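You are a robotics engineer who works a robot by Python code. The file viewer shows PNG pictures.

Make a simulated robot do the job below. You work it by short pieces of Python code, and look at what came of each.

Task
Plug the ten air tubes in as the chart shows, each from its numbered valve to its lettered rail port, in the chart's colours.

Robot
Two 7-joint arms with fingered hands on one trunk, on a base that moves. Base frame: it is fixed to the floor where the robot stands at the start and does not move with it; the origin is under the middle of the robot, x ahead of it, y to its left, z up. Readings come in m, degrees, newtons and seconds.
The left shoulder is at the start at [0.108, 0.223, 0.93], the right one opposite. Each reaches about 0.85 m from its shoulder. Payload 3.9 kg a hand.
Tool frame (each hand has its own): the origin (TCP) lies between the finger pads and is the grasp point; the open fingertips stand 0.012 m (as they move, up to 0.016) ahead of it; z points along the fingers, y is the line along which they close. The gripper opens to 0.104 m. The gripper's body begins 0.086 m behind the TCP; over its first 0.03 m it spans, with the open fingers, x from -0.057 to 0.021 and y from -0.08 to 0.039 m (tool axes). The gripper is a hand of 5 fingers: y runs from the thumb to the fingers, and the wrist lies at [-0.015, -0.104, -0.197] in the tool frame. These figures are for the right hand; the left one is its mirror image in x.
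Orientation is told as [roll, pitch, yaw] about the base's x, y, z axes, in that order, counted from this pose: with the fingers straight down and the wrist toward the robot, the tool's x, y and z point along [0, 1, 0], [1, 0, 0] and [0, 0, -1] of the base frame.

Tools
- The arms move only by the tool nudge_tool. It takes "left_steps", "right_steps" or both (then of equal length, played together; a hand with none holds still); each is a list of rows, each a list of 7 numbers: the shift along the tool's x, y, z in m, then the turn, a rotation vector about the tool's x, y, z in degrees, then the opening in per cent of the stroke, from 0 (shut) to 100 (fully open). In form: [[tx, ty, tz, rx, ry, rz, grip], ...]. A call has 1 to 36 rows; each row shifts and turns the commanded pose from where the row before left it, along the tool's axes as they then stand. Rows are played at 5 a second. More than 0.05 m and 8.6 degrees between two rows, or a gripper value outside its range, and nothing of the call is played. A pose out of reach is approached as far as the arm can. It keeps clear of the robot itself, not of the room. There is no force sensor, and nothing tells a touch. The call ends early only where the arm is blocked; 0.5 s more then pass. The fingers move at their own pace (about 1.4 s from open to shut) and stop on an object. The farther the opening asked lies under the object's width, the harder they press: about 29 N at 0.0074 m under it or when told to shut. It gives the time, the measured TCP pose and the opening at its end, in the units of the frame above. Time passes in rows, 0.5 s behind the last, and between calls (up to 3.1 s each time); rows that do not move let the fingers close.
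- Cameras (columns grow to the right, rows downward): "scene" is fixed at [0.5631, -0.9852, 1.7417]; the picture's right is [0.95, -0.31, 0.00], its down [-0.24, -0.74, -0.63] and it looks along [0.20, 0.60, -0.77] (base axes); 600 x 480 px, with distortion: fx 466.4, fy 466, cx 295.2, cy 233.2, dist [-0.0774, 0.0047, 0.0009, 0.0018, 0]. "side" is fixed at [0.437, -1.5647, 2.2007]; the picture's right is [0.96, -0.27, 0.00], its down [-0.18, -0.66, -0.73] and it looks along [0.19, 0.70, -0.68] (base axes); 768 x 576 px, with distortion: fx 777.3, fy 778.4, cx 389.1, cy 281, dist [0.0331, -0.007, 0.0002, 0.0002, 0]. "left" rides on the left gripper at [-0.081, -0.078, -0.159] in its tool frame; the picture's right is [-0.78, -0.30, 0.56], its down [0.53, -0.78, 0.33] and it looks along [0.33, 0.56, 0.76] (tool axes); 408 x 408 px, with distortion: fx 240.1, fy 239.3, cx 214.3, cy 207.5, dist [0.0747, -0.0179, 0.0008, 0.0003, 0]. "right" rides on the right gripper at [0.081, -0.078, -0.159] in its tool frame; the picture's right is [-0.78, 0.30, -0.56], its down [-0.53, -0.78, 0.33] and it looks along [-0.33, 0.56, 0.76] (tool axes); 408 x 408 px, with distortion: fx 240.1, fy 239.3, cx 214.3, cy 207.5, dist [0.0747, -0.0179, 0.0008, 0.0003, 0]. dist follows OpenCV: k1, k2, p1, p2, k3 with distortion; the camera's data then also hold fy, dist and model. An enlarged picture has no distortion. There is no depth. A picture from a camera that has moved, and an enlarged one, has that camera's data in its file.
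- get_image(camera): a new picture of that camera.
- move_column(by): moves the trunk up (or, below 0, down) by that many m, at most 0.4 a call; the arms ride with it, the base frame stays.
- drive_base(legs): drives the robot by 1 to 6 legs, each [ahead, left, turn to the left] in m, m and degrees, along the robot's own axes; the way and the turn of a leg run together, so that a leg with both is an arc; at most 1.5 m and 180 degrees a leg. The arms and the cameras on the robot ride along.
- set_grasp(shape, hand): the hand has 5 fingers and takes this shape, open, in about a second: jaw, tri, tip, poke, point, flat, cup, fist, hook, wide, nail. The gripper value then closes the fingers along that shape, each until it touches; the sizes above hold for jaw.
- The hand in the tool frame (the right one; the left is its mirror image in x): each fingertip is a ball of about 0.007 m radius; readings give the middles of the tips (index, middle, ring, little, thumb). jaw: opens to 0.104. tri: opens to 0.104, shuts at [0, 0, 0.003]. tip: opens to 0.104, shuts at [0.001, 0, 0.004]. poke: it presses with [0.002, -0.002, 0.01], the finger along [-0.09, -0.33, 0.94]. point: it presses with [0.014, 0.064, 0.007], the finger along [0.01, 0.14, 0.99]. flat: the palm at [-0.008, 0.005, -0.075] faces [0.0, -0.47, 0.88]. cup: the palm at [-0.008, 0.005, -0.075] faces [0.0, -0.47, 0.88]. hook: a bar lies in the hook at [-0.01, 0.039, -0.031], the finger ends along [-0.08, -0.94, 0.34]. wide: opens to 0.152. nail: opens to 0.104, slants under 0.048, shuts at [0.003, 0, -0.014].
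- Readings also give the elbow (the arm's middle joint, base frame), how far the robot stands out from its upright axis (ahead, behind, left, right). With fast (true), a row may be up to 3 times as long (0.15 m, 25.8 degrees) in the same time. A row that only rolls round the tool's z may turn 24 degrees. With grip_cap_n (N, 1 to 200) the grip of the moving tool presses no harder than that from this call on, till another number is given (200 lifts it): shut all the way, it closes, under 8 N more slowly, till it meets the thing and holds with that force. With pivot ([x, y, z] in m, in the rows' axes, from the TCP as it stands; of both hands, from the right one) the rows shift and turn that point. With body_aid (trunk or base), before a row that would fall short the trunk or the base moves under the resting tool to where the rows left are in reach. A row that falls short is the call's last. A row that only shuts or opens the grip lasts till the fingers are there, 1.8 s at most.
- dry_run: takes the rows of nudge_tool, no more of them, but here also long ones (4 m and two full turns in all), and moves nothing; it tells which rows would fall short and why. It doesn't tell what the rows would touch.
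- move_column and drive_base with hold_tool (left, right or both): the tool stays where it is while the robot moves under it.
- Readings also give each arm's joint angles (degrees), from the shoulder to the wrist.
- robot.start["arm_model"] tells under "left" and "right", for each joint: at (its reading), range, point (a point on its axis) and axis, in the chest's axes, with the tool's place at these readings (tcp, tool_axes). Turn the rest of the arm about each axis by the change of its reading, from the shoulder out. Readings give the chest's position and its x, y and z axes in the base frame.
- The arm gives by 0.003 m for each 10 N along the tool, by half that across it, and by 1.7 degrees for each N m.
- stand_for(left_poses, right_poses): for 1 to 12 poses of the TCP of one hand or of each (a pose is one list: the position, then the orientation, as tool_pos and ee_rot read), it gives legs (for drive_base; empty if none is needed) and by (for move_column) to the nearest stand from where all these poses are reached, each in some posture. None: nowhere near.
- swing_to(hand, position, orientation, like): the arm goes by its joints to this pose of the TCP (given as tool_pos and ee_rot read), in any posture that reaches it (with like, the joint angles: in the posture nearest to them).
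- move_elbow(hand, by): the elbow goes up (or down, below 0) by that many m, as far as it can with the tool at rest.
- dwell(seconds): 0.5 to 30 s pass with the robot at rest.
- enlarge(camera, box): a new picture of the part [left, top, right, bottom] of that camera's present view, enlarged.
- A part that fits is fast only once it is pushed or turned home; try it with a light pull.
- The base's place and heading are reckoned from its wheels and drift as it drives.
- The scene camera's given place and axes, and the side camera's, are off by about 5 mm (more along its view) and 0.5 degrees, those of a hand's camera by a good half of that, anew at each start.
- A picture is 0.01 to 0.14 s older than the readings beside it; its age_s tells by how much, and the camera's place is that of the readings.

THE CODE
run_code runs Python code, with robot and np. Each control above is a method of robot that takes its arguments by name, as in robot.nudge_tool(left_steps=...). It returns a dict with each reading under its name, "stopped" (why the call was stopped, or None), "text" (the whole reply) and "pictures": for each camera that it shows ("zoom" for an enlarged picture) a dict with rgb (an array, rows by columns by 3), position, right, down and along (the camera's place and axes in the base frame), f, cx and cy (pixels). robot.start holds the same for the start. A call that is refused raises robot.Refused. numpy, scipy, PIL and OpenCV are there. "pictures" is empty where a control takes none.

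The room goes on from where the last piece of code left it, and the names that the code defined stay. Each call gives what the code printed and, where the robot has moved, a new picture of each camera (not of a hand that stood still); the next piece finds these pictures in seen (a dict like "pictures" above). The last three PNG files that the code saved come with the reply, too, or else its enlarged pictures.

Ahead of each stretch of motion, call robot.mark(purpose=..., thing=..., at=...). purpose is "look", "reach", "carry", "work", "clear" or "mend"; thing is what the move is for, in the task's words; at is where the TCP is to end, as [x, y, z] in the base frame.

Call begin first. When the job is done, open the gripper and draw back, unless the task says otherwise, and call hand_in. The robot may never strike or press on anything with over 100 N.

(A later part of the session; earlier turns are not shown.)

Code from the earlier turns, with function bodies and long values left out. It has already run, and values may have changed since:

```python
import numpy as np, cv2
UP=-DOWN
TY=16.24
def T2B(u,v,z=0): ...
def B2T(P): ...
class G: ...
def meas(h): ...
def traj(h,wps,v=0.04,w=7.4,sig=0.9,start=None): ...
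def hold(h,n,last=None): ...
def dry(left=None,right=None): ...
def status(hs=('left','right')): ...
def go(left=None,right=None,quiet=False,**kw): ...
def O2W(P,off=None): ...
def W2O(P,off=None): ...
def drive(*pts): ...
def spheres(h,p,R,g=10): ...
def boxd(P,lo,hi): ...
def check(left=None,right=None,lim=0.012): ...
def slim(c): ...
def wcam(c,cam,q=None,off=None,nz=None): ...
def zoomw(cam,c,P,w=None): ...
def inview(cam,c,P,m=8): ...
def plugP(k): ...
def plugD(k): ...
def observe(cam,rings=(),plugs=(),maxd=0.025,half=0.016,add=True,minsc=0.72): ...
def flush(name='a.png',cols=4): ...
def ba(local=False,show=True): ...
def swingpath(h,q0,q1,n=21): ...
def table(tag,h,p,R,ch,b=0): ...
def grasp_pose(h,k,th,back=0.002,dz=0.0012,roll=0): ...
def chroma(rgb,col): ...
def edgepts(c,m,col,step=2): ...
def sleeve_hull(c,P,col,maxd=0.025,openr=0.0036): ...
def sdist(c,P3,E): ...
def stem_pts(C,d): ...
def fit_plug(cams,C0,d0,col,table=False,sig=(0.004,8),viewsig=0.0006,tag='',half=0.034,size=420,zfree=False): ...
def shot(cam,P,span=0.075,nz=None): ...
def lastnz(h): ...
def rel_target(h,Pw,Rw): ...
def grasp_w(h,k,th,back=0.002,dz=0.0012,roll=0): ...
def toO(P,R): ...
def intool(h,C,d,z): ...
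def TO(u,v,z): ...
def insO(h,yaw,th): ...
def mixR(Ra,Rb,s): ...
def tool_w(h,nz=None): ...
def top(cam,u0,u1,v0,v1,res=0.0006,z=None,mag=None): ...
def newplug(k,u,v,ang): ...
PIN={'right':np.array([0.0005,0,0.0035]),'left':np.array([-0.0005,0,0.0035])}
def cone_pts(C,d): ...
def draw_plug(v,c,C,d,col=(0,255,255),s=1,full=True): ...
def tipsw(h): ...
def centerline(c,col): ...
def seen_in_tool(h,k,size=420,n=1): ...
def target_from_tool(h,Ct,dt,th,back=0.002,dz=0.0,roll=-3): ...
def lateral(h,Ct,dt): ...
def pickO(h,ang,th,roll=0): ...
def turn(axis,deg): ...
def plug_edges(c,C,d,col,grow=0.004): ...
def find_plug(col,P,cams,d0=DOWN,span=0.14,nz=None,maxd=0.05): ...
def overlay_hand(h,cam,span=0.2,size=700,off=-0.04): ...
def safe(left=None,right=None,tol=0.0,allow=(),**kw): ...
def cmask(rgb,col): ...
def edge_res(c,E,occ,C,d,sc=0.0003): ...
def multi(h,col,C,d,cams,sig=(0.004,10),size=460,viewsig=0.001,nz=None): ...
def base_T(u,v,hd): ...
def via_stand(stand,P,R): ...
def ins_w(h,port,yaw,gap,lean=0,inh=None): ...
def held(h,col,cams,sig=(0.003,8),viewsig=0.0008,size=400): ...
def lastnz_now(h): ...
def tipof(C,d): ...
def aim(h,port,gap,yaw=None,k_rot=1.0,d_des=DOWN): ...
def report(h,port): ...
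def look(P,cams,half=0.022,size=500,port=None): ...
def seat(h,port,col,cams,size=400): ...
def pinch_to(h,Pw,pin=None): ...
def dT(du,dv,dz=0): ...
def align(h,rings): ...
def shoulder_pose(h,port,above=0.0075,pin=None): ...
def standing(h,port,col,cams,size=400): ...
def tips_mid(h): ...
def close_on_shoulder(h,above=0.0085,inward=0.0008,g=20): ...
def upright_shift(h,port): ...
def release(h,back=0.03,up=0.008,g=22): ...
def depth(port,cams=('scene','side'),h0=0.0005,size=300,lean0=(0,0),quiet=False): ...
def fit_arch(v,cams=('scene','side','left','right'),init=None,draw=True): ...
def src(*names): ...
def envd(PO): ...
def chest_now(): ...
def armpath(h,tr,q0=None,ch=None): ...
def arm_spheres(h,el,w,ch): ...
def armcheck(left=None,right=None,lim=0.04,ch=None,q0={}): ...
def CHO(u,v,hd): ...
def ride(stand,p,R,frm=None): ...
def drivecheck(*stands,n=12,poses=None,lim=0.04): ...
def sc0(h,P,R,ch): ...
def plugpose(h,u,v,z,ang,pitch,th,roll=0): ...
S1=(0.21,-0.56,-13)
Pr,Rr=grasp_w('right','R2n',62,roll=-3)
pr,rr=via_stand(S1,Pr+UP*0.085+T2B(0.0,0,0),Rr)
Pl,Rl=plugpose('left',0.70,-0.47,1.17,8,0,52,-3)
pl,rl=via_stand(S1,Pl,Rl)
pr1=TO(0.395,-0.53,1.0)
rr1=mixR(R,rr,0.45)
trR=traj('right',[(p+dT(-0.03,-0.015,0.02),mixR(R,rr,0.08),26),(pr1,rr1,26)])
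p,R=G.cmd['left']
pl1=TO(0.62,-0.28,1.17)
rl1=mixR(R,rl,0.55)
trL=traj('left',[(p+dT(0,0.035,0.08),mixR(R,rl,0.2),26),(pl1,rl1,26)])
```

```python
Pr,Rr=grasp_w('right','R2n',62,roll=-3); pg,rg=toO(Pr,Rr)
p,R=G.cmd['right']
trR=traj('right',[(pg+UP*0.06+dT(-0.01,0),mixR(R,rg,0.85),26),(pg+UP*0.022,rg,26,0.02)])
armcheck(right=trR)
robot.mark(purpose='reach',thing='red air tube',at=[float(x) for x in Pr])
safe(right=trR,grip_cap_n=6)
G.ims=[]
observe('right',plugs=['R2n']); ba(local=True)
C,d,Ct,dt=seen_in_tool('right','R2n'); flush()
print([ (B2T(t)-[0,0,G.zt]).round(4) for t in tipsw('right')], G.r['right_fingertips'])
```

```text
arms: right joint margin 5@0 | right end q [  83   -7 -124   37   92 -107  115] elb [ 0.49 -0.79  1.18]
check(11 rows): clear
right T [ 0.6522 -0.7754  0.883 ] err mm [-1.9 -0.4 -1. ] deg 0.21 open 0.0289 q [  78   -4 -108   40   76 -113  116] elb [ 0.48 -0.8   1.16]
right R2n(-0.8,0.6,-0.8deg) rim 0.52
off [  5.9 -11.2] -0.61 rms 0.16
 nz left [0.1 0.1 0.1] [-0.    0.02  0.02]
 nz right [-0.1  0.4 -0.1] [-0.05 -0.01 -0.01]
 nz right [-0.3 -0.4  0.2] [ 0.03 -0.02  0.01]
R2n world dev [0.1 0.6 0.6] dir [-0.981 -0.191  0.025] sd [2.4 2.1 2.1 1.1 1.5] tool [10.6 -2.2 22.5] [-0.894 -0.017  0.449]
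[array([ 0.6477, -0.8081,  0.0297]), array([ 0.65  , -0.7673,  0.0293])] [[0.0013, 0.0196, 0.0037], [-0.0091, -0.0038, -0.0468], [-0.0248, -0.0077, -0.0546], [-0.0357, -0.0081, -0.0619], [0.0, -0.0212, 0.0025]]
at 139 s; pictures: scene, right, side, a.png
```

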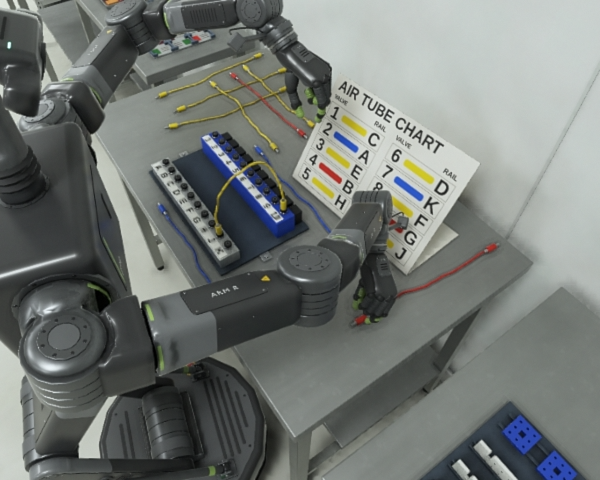

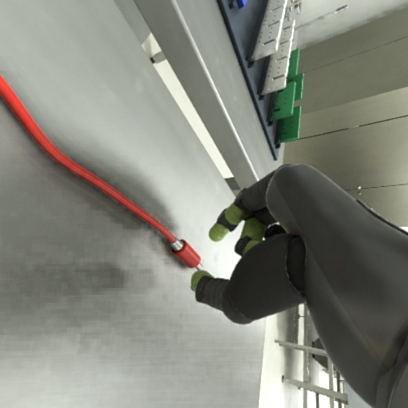

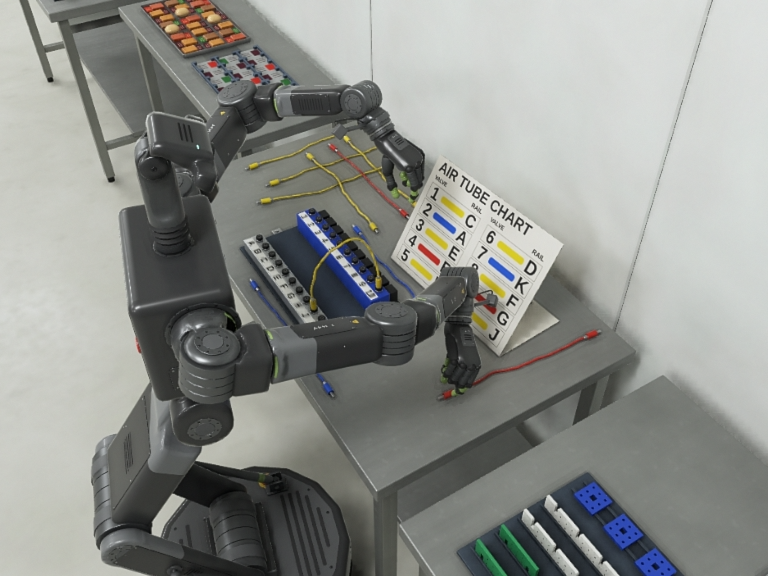

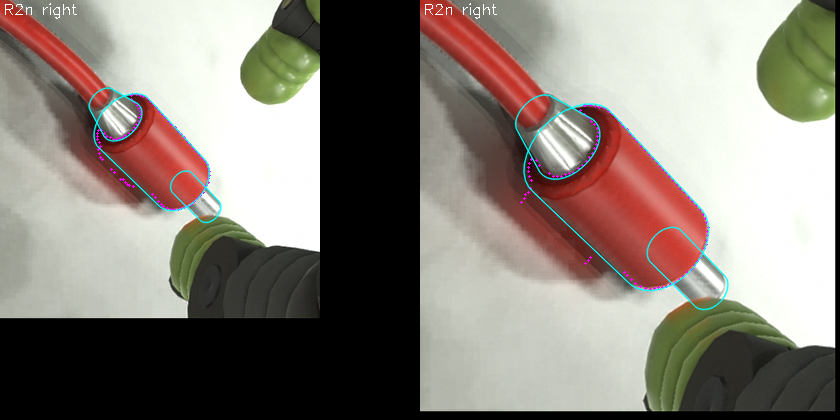

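```python
def pick_down(h,k,th,back=0.002,roll=-3,tipz=0.0078,press=0.0015,cap=6,g=None):
    Pw,Rw=grasp_w(h,k,th,back=back,dz=tipz-G.rs,roll=roll); pg,rg=rel_target(h,Pw,Rw)
    g=G.grip[h] if g is None else g
    tr=traj(h,[(pg+UP*0.008,rg,g,0.012),(pg,rg,g,0.005)],sig=0.6)
    tr+=[(pg,rg,0)]+[(pg-UP*press*s,rg,0) for s in (0.3,0.7,1,1)]
    return tr
trR=pick_down('right','R2n',62)
safe(right=trR,grip_cap_n=6)
G.inh['right']=(PIN['right']+np.array([-np.sin(np.radians(62)),0,np.cos(np.radians(62))])*0.002,np.array([-np.sin(np.radians(62)),0,np.cos(np.radians(62))]))
G.ims=[]
held('right','R',('right','scene','side')); lateral('right',*G.inh['right']); flush()
print([ (B2T(t)-[0,0,G.zt]).round(4) for t in tipsw('right')], G.r['right_fingertips'],B2T(G.plug['right'][0]))
```

```text
check(10 rows): right table ttip 0.7mm@8
right T [ 0.6559 -0.7759  0.8634] err mm [ 0.6 -1.2  1.9] deg 0.31 open 0.0083 q [  74   -7 -105   33   71 -112  113] elb [ 0.48 -0.78  1.15]
right in hand [-1.8 -2.5  7.9] theta 62.9 side 0.3 dirT [-0.997  0.076  0.012] sd [0.5 0.6 0.7 0.7 0.8] shift [[0.2, 0.2], [0.3, 0.0], [0.1, -0.0]] [162, 68, 82]
  plug against the tips: outward 3.1, along 4.6, across -0.5 mm
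[array([ 0.652 , -0.7986,  0.0091]), array([ 0.6538, -0.7756,  0.0101])] [[0.0015, 0.0095, 0.0041], [-0.0082, -0.0025, -0.057], [-0.0245, -0.0055, -0.0641], [-0.0357, -0.0067, -0.0688], [0.0004, -0.0135, 0.0021]] [ 0.6481 -0.7863  0.8572]
at 143 s; pictures: scene, right, side, a.png
```

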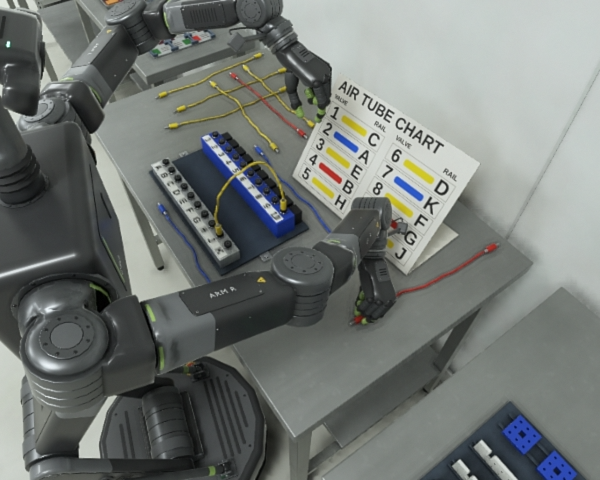

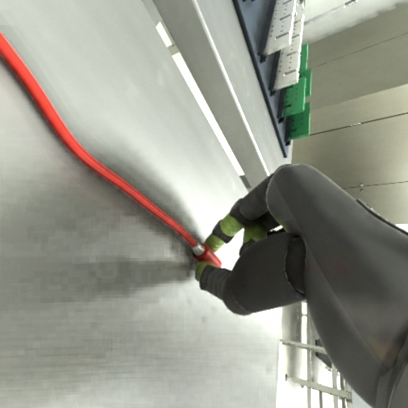

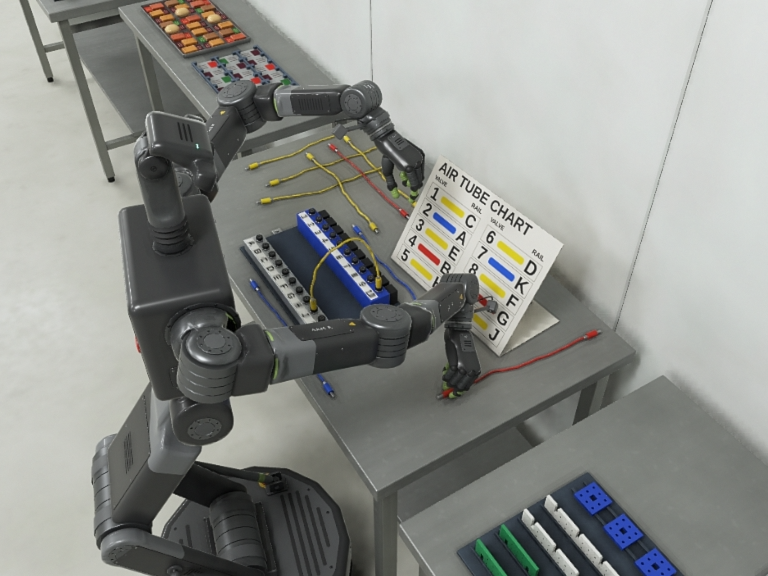

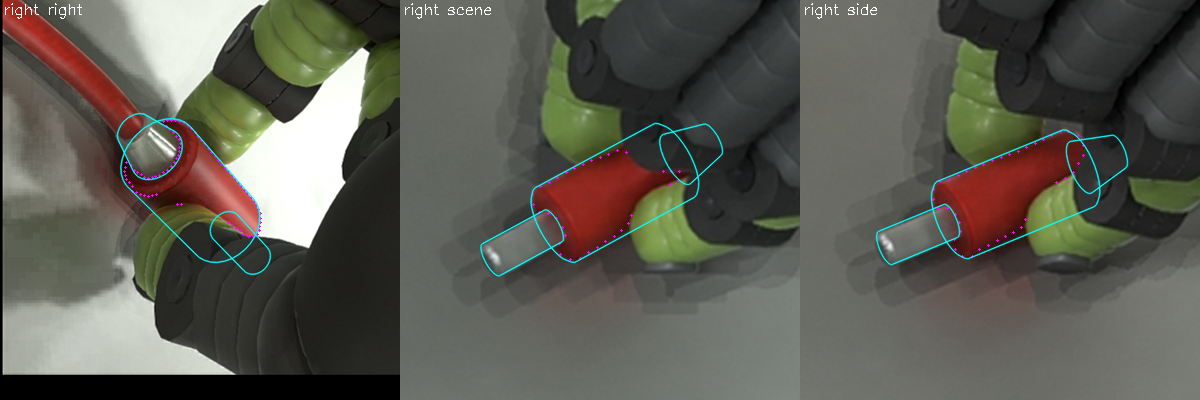

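```python
p,R=G.cmd['right']
go(right=[(p-UP*0.002,R,0),(p-UP*0.004,R,0)])
G.ims=[]
held('right','R',('right','scene','side')); lateral('right',*G.inh['right']); flush()
print([ (B2T(t)-[0,0,G.zt]).round(4) for t in tipsw('right')], G.r['right_fingertips'],B2T(G.plug['right'][0]))
```

```text
right T [ 0.6554 -0.7757  0.8623] err mm [ 0.1 -1.1  4.8] deg 0.43 open 0.0082 q [  74   -7 -106   32   70 -112  113] elb [ 0.48 -0.78  1.14]
right in hand [-2.3 -2.4  6.8] theta 62.9 side 0.6 dirT [-0.997  0.071  0.01 ] sd [0.5 0.6 0.7 0.7 0.8] shift [[-0.1, -0.1], [-0.0, 0.1], [-0.1, -0.1]] [170, 70, 83]
  plug against the tips: outward 1.8, along 4.0, across -0.5 mm
[array([ 0.6515, -0.7984,  0.008 ]), array([ 0.6522, -0.7754,  0.009 ])] [[0.0015, 0.0095, 0.0041], [-0.0077, -0.0023, -0.0583], [-0.0249, -0.0036, -0.0657], [-0.0373, -0.0049, -0.0715], [-0.0006, -0.0134, 0.0026]] [ 0.6479 -0.7863  0.8571]
at 143 s; pictures: scene, side, a.png
```

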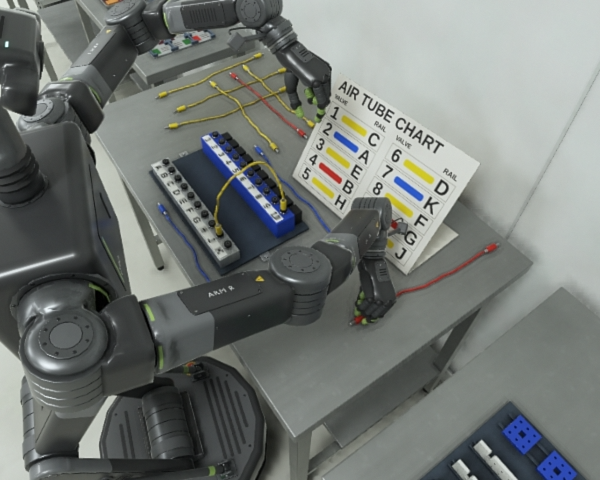

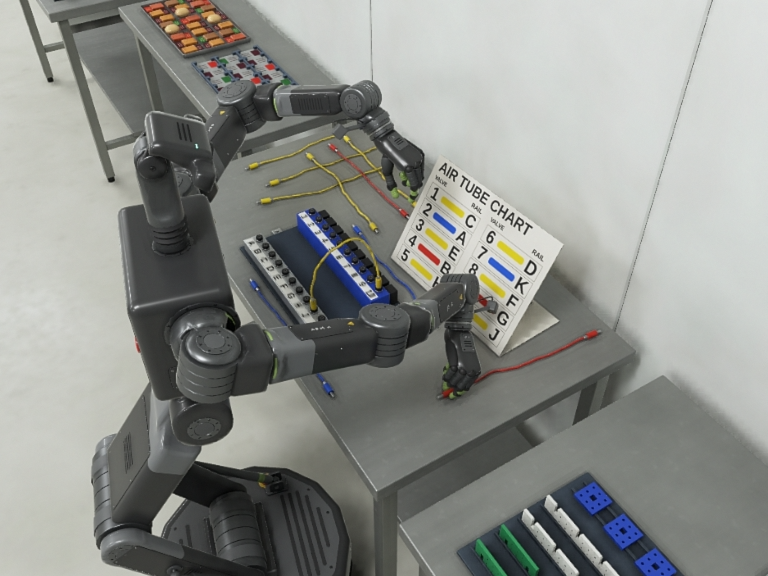

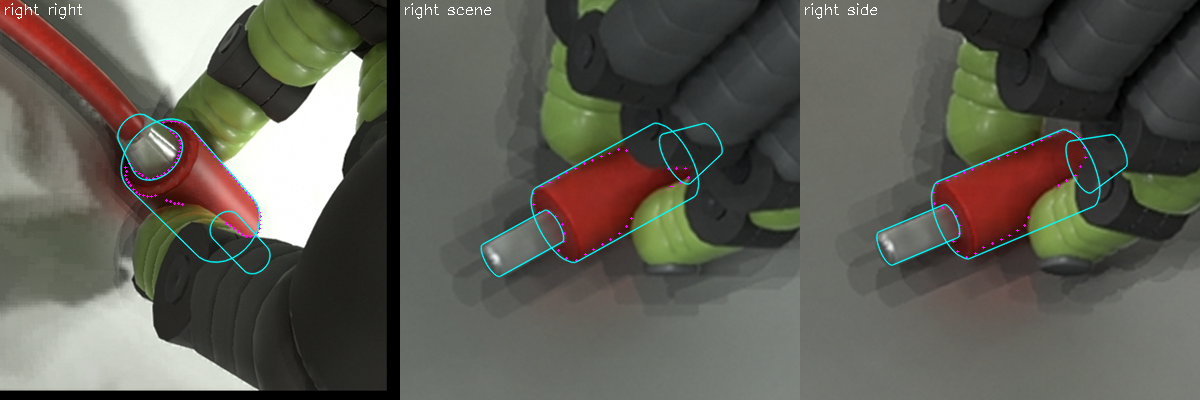

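```python
p,R=G.cmd['right']
P1,R1_=toO(*plugpose('right',0.60,-0.797,0.875,182,4,62,-3))
robot.mark(purpose='carry',thing='red air tube',at=[float(x) for x in T2B(0.39,-0.91,0.885)])
trR=traj('right',[(p+UP*0.012,R,0,0.008),(P1,R1_,0,0.02)])
safe(right=trR,grip_cap_n=8,allow=('table',))
G.ims=[]
held('right','R',('right','scene','side')); lateral('right',*G.inh['right']); 
G.ims.append(top('scene',0.55,1.1,-0.93,-0.6,res=0.001)); flush()
print([ (B2T(t)-[0,0,G.zt]).round(4) for t in tipsw('right')], G.r['right_fingertips'],B2T(G.plug['right'][0]))
```

```text
check(7 rows): right table ttip -2.3mm@0; right table idip 9.7mm@0
right T [ 0.604  -0.7858  0.8796] err mm [ 0.8 -1.3  1.2] deg 0.34 open 0.0085 q [  82    8 -111   71   78 -110  131] elb [ 0.47 -0.87  1.19]
right in hand [-1.2 -2.5  9.1] theta 63.8 side -2.2 dirT [-0.999 -0.    -0.037] sd [0.7 0.7 0.8 0.8 0.8] shift [[0.1, 0.1], [0.0, -0.0], [0.1, -0.1]] [167, 0, 76]
  plug against the tips: outward 4.4, along 4.7, across -0.0 mm
[array([ 0.6014, -0.8085,  0.0264]), array([ 0.6005, -0.7835,  0.0253])] [[0.0011, 0.01, 0.0032], [-0.0077, -0.0023, -0.0583], [-0.0249, -0.0036, -0.0657], [-0.0373, -0.0049, -0.0715], [0.001, -0.015, 0.0031]] [ 0.5963 -0.7964  0.8719]
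at 146 s; pictures: scene, right, side, a.png
```

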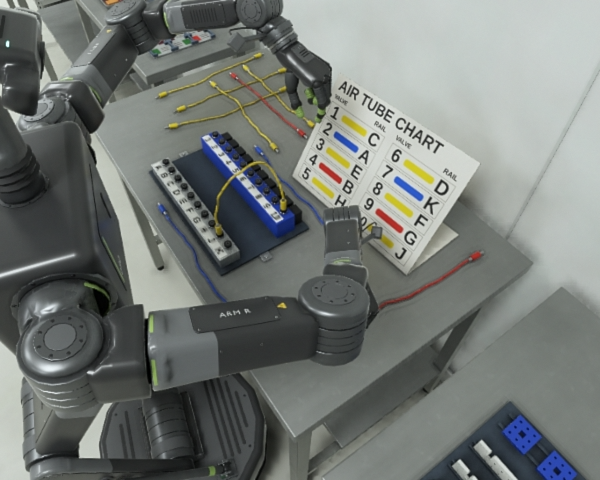

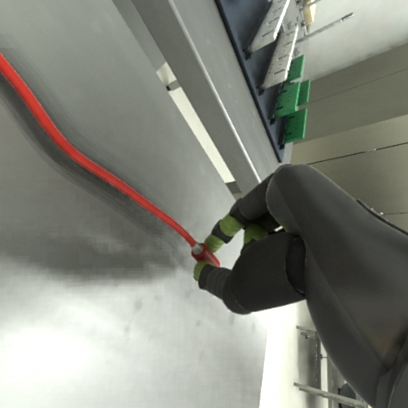

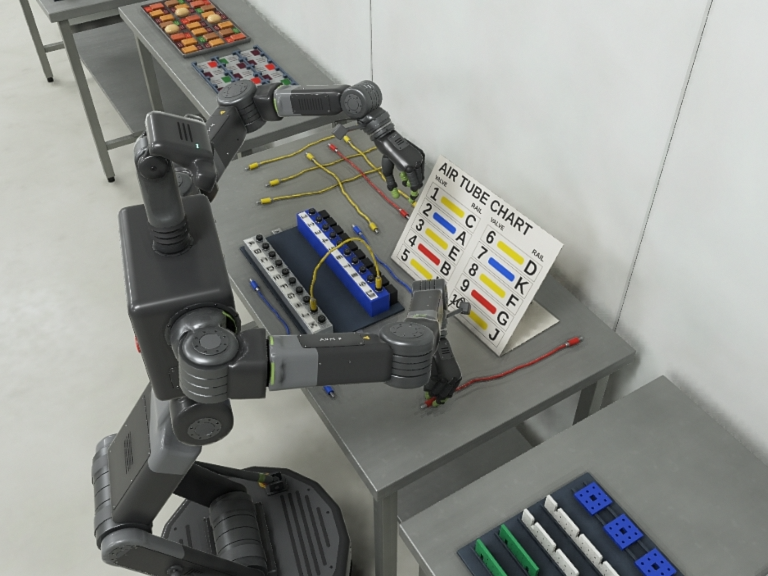

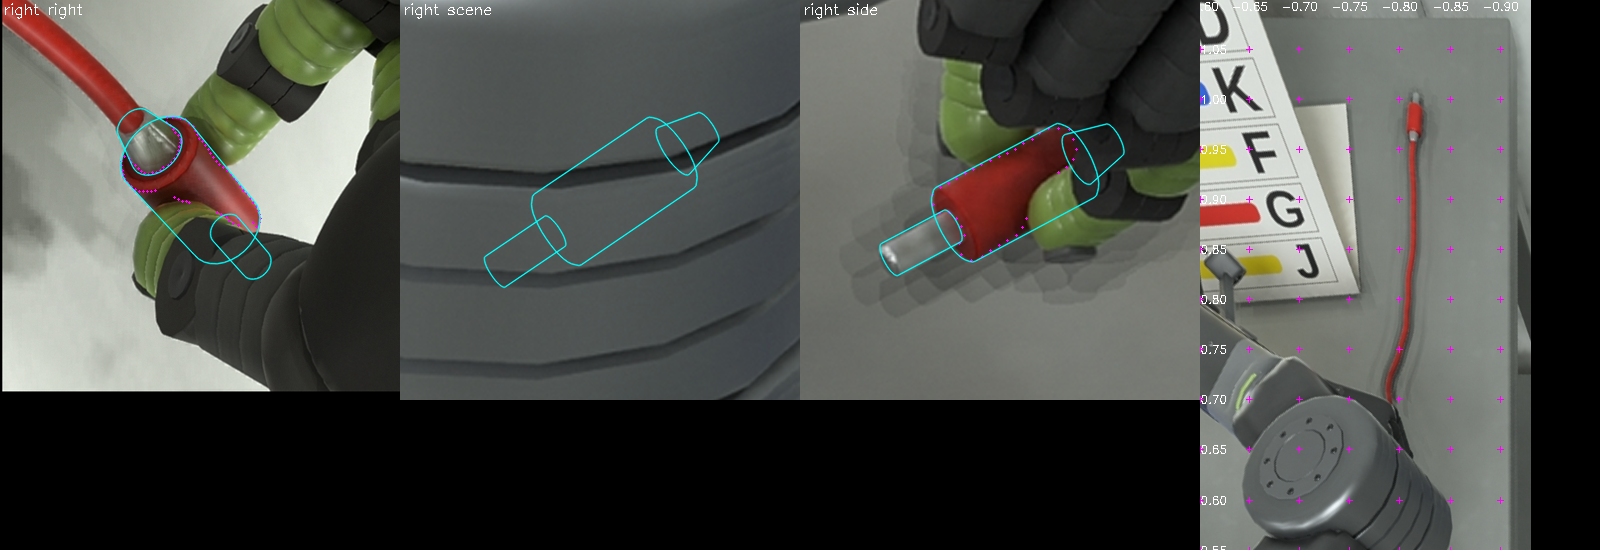

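```python
P2,R2_=toO(*plugpose('right',0.50,-0.838,0.878,186,7,62,-3)); P3,R3_=toO(*plugpose('right',0.392,-0.895,0.882,193,14,62,-2))
trR=traj('right',[(P2,R2_,0,0.028),(P3,R3_,0,0.028)])
Pl,Rl=toO(*plugpose('left',0.745,-0.80,0.965,6,0,52,-3))
p,R=G.cmd['left']
trL=hold('left',3)+traj('left',[(TO(0.715,-0.62,1.14),mixR(R,Rl,0.6),26),(Pl,Rl,26)])
print(len(trL),len(trR))
check(trL,trR); armcheck(trL,trR); dry(trL,trR)
```

```text
16 11
check(16 rows): both hands cam/cam 32.4mm@15
arms: right joint margin 7@0; both arms 32@15 | left end q [  83    6 -100   78   36  -45   17] elb [ 0.59 -0.41  1.19] | right end q [  89   44 -128  133   59 -104  156] elb [ 0.35 -1.04  1.22]
dry(16 rows): every row is in reach
left fingertips at the last pose, as now bent (base frame): [[0.946, -0.564, 0.966], [0.914, -0.549, 1.011], [0.919, -0.543, 1.027], [0.923, -0.539, 1.038], [0.93, -0.527, 0.965]]
right fingertips at the last pose, as now bent (base frame): [[0.631, -0.746, 0.881], [0.63, -0.732, 0.943], [0.616, -0.737, 0.955], [0.607, -0.741, 0.963], [0.62, -0.726, 0.881]]
at 146 s; pictures: scene, side
```

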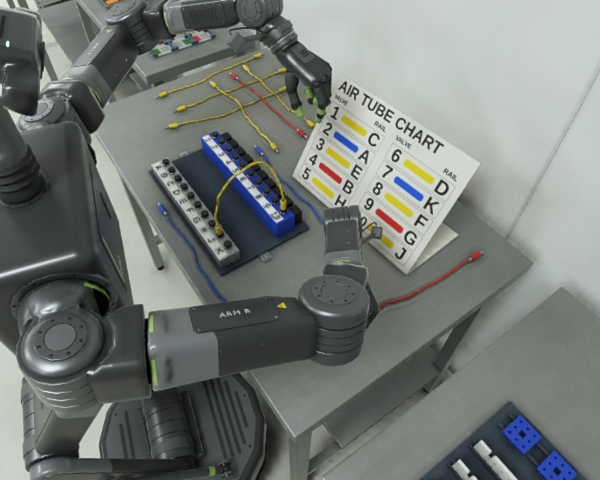

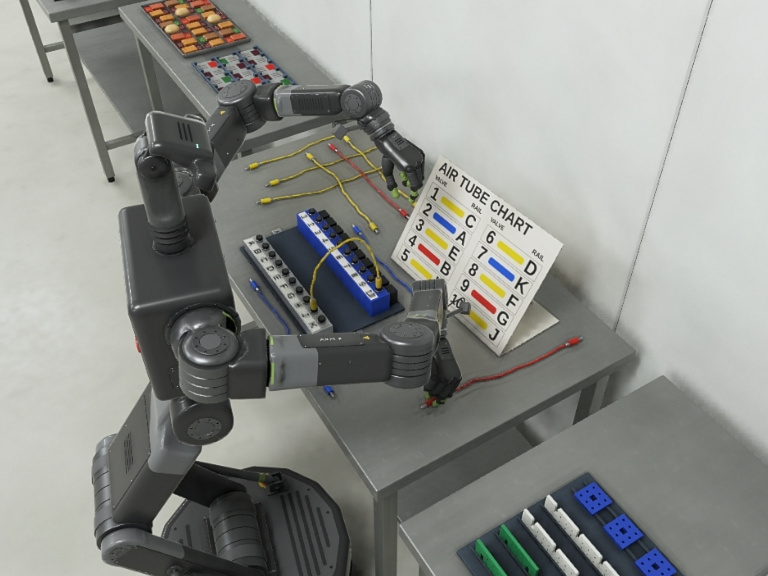

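```python
Pl,Rl=toO(*plugpose('left',0.755,-0.81,0.955,6,0,52,-3))
p,R=G.cmd['left']
trL=hold('left',2)+traj('left',[(TO(0.725,-0.62,1.14),mixR(R,Rl,0.6),26),(Pl,Rl,26)])
safe(trL,trR)
G.ims=[]
held('right','R',('right','scene','side')); lateral('right',*G.inh['right']); 
G.ims.append(top('left',0.6,0.9,-0.93,-0.7,res=0.0007)); G.ims.append(top('side',0.6,0.9,-0.93,-0.7,res=0.0007));flush(cols=5)
```

```text
check(15 rows): both hands cam/cam 34.1mm@14
left T [ 0.7546 -0.7968  0.9579] err mm [-1.1 -1.3 -0.2] deg 0.29 open 0.0287 q [  82    4 -100   74   36  -42   15] elb [ 0.59 -0.4   1.19]
right T [ 0.3956 -0.8869  0.8849] err mm [ 0.3 -2.4 -0.6] deg 0.36 open 0.008 q [  91   42 -130  133   60 -103  158] elb [ 0.36 -1.03  1.23]
right in hand [-0.9 -2.8  8.6] theta 64.7 side -1.5 dirT [-0.962 -0.194 -0.191] sd [0.6 0.7 0.8 1.1 1. ] shift [[-0.1, -0.2], [0.0, 0.0], [-0.3, 0.0]] [169, 0, 49]
  plug against the tips: outward 4.1, along 4.0, across -0.3 mm
at 150 s; pictures: scene, right, left, side, a.png
```

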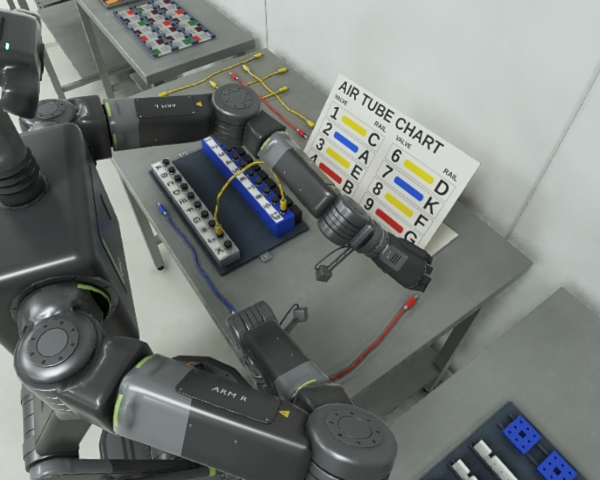

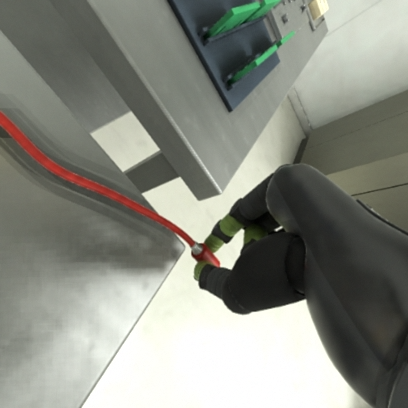

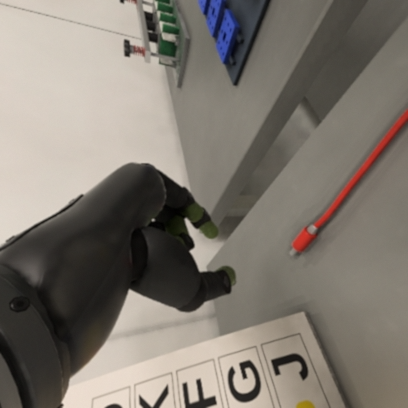

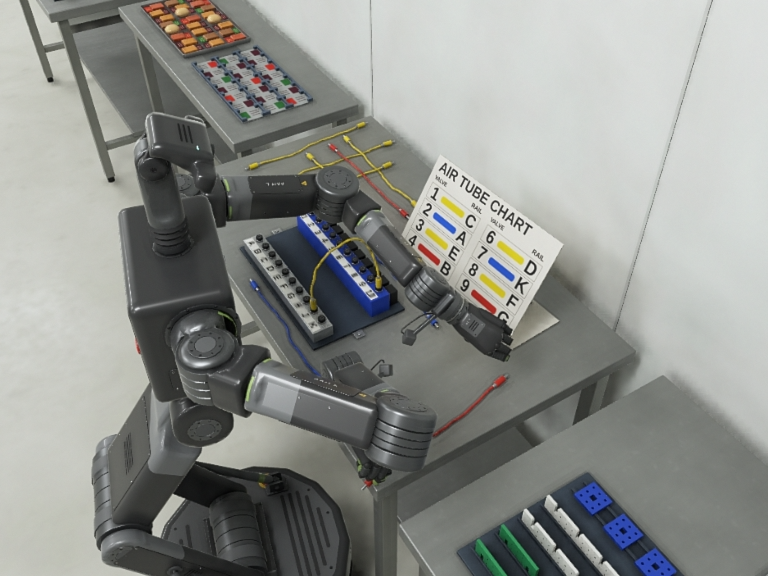

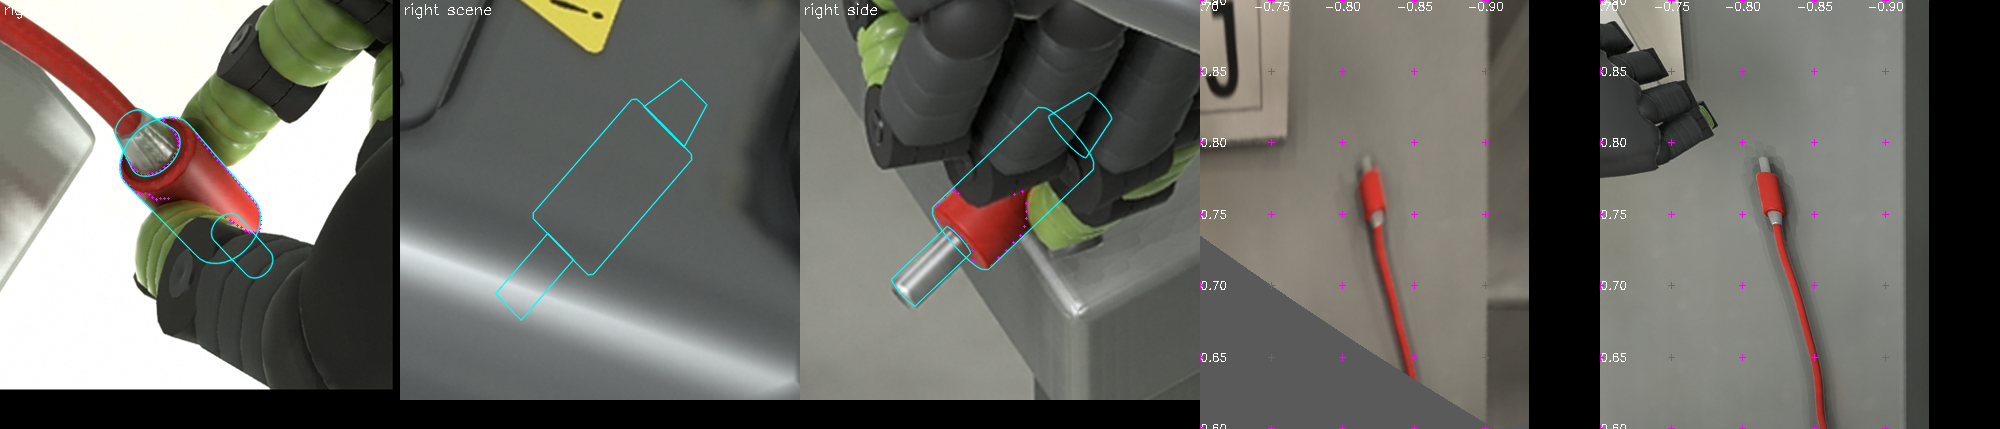

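```python
G.ims=[]
newplug('R2f2',0.765,-0.82,12)
C,d,Ct,dt=multi('left','R',plugP('R2f2'),plugD('R2f2'),('left','scene','side'),size=400,viewsig=0.0006)
print('height',C[2]-G.zt,'pitch',np.degrees(np.arcsin(d[2])))
flush()
```

```text
left plug T [ 0.7626 -0.8196  0.8578] dir [0.979 0.198 0.048] tool [-55.9   4.1  85. ] theta 54.9 side -5.3 shift [[-0.6, 0.7], [-0.0, 0.6], [-0.2, 0.3]] [201, 85, 87]
height 0.007317373113122305 pitch 2.7254867158819596
at 150 s; pictures: a.png
```

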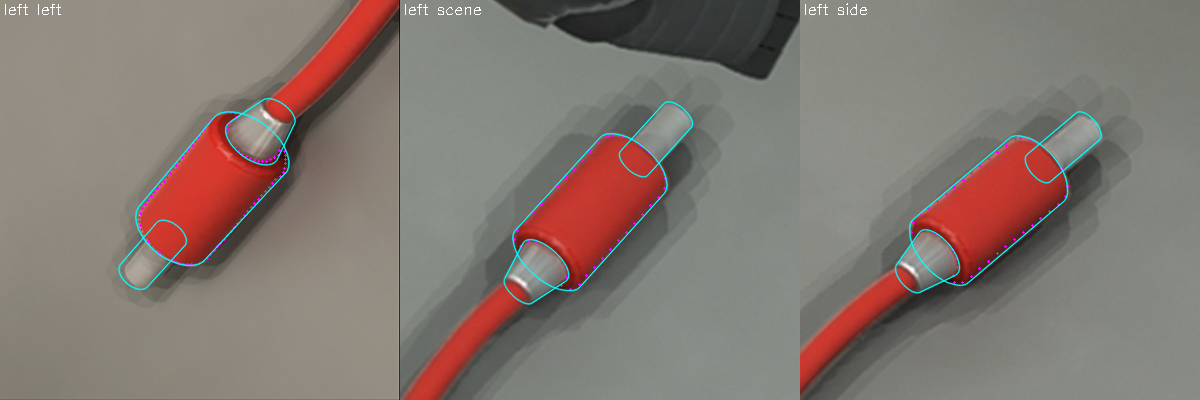

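```python
newplug('R2f2',0.7626,-0.8196,11.4)
G.ims=[]
observe('left',plugs=['R2f2']); observe('scene',plugs=['R2f2']); observe('side',plugs=['R2f2']); ba(local=True); G.ims=[]
def descend(h,k,th,back=0.002,roll=-3,tipz=0.005,g=26,via=0.03):
    Pw,Rw=grasp_w(h,k,th,back=back,dz=tipz-G.rs,roll=roll); pg,rg=rel_target(h,Pw,Rw)
    return traj(h,[(pg+UP*via,rg,g),(pg+UP*0.008,rg,g,0.014),(pg,rg,g,0.005)],sig=0.6),Pw
trL,Pw=descend('left','R2f2',52)
armcheck(trL)
robot.mark(purpose='reach',thing='red air tube',at=[float(x) for x in Pw])
safe(trL,grip_cap_n=6)
G.inh['left']=(PIN['left']+np.array([np.sin(np.radians(52)),0,np.cos(np.radians(52))])*0.002,np.array([np.sin(np.radians(52)),0,np.cos(np.radians(52))]))
held('left','R',('left','scene','side')); lateral('left',*G.inh['left']); flush()
print([ (B2T(t)-[0,0,G.zt]).round(4) for t in tipsw('left')], G.r['left_fingertips'],B2T(G.plug['left'][0]))
```

```text
left R2f2(-0.9,-0.5,0.8deg) rim 0.75
scene R2f2(0.6,0.6,-0.1deg) rim 0.72
side R2f2(0.5,0.5,-0.6deg) rim 0.61
off [  5.7 -11.2] -0.47 rms 0.17
 nz right [-0.2 -0.4  0.2] [ 0.04 -0.02  0.01]
 nz left [-0.2  0.3 -0.1] [-0.02 -0.02  0.02]
arms: left arches -14@6; both arms 32@0 | left end q [  72   -4 -105   57   25  -36   26] elb [ 0.56 -0.46  1.13]
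check(7 rows): both hands cam/cam 32.4mm@0; left table ttip -3.0mm@6; left table idip 8.3mm@6
left T [ 0.7598 -0.8074  0.8616] err mm [-1.1 -3.4  3.7] deg 0.20 open 0.0278 q [ 67  -3 -95  58  22 -39  17] elb [ 0.55 -0.44  1.11]
left in hand [ 1.6 -0.8  6.3] theta 52.4 side -0.8 dirT [0.978 0.209 0.005] sd [2.5 0.8 1.2 0.9 0.9] shift [[-0.0, -0.1], [0.0, 0.0], [0.0, 0.0]] [180, 0, 0]
  plug against the tips: outward 2.0, along 2.2, across -0.4 mm
[array([ 0.7644, -0.8401,  0.009 ]), array([ 0.7572, -0.8003,  0.0091])] [[0.0001, 0.0197, 0.0041], [0.0086, -0.0036, -0.0469], [0.0248, -0.0072, -0.0553], [0.0359, -0.0081, -0.0612], [0.0021, -0.0206, 0.0027]] [ 0.7628 -0.8196  0.8576]
at 152 s; pictures: scene, left, side, a.png
```

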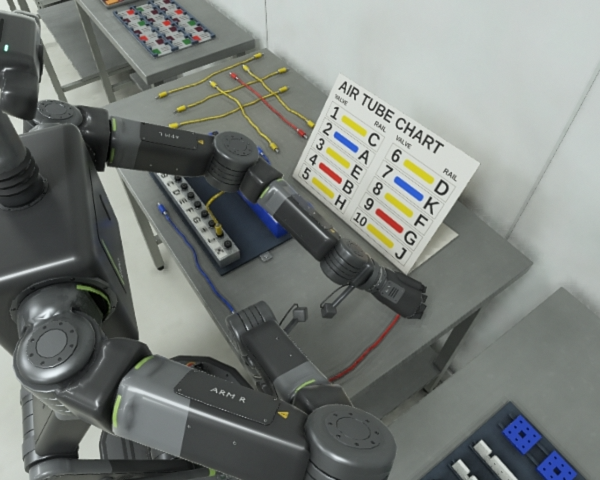

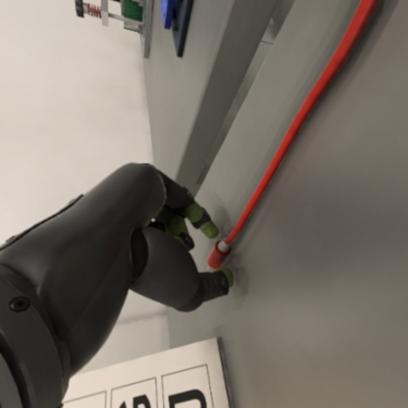

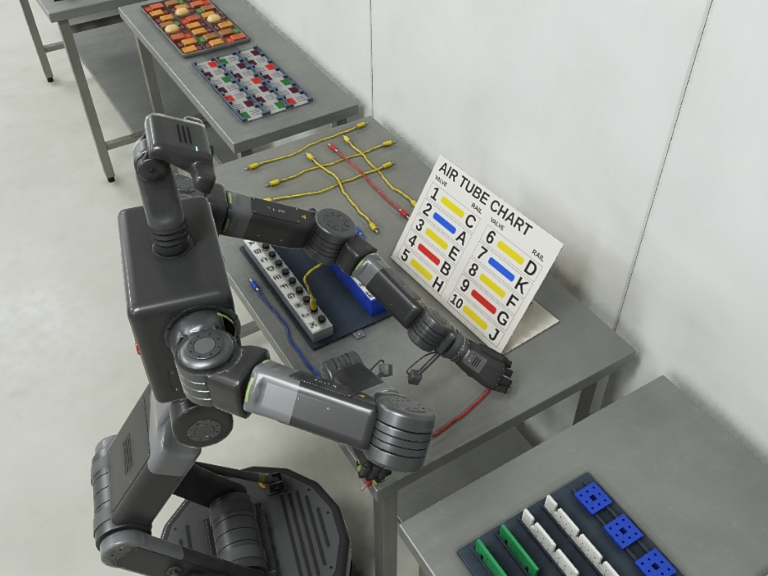

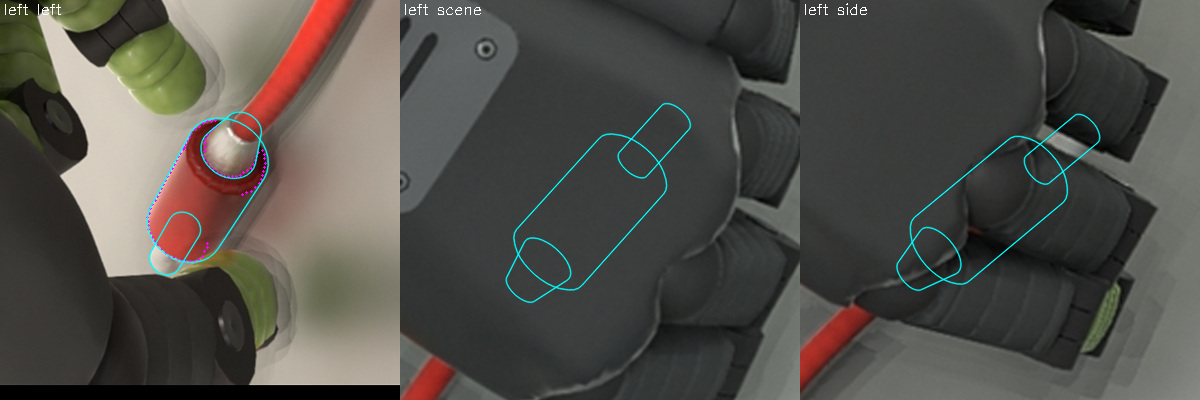

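```python
G.ims=[]
look(T2B(0.58,-0.46,1.0),('scene','side','right'),half=0.14,size=640); flush()
table('left',"left",*G.cmd['left'],chest_now())
```

```text
left
   0.0 0.2 [ 36. -21. -26.  57.  -7. -44. -42.] [ 0.42 -0.5   1.  ]
   20.0 0.7 [ 41. -13. -42.  57.   0. -45. -27.] [ 0.46 -0.47  1.01]
   40.0 1.1 [ 48.  -7. -59.  57.   8. -44. -13.] [ 0.49 -0.45  1.03]
   60.0 1.3 [ 57.  -4. -76.  57.  15. -42.   1.] [ 0.52 -0.44  1.06]
   80.0 1.3 [ 66.  -3. -93.  57.  21. -39.  16.] [ 0.55 -0.44  1.1 ]
   100.0 1.2 [  75.   -5. -110.   57.   26.  -35.   31.] [ 0.56 -0.45  1.14]
   120.0 0.9 [  83.   -9. -127.   57.   30.  -30.   47.] [ 0.56 -0.47  1.18]
   140.0 0.2 [  90.  -16. -144.   57.   31.  -25.   65.] [ 0.55 -0.5   1.22]
   160.0 -0.9 [  94.  -24. -160.   57.   28.  -20.   88.] [ 0.52 -0.54  1.24]
at 152 s; pictures: a.png
```

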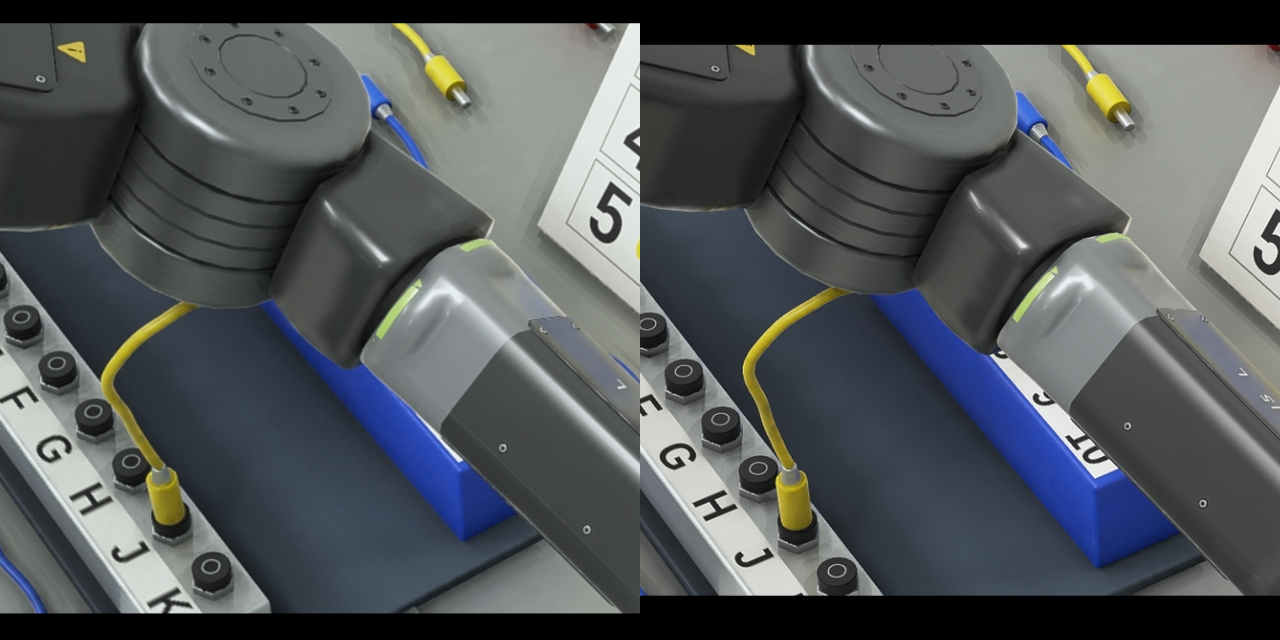

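```python
p,R=G.cmd['left']
go([(p,R,0),(p,R,0),(p,R,0)],grip_cap_n=8)
G.ims=[]
held('left','R',('left','scene','side')); lateral('left',*G.inh['left']); flush()
print([ (B2T(t)-[0,0,G.zt]).round(4) for t in tipsw('left')], G.r['left_fingertips'],B2T(G.plug['left'][0]))
```

```text
left T [ 0.7614 -0.8075  0.8603] err mm [ 0.5 -3.1  2.4] deg 0.35 open 0.0082 q [ 67  -3 -95  58  21 -39  18] elb [ 0.55 -0.44  1.11]
left in hand [0.8 1.5 5.9] theta 53.1 side -1.2 dirT [0.976 0.217 0.019] sd [2.6 0.9 1.2 2.3 1.5] shift [[0.0, 0.2], [0.0, 0.0], [0.0, 0.0]] [184, 0, 0]
  plug against the tips: outward 1.5, along 1.7, across 0.4 mm
[array([ 0.7634, -0.8343,  0.0066]), array([ 0.7611, -0.8098,  0.0079])] [[-0.0015, 0.0133, 0.004], [0.009, -0.0023, -0.0519], [0.0257, -0.0068, -0.0599], [0.0351, -0.0083, -0.0663], [0.0022, -0.0111, 0.0033]] [ 0.7641 -0.822   0.8563]
at 154 s; pictures: scene, left, side, a.png
```

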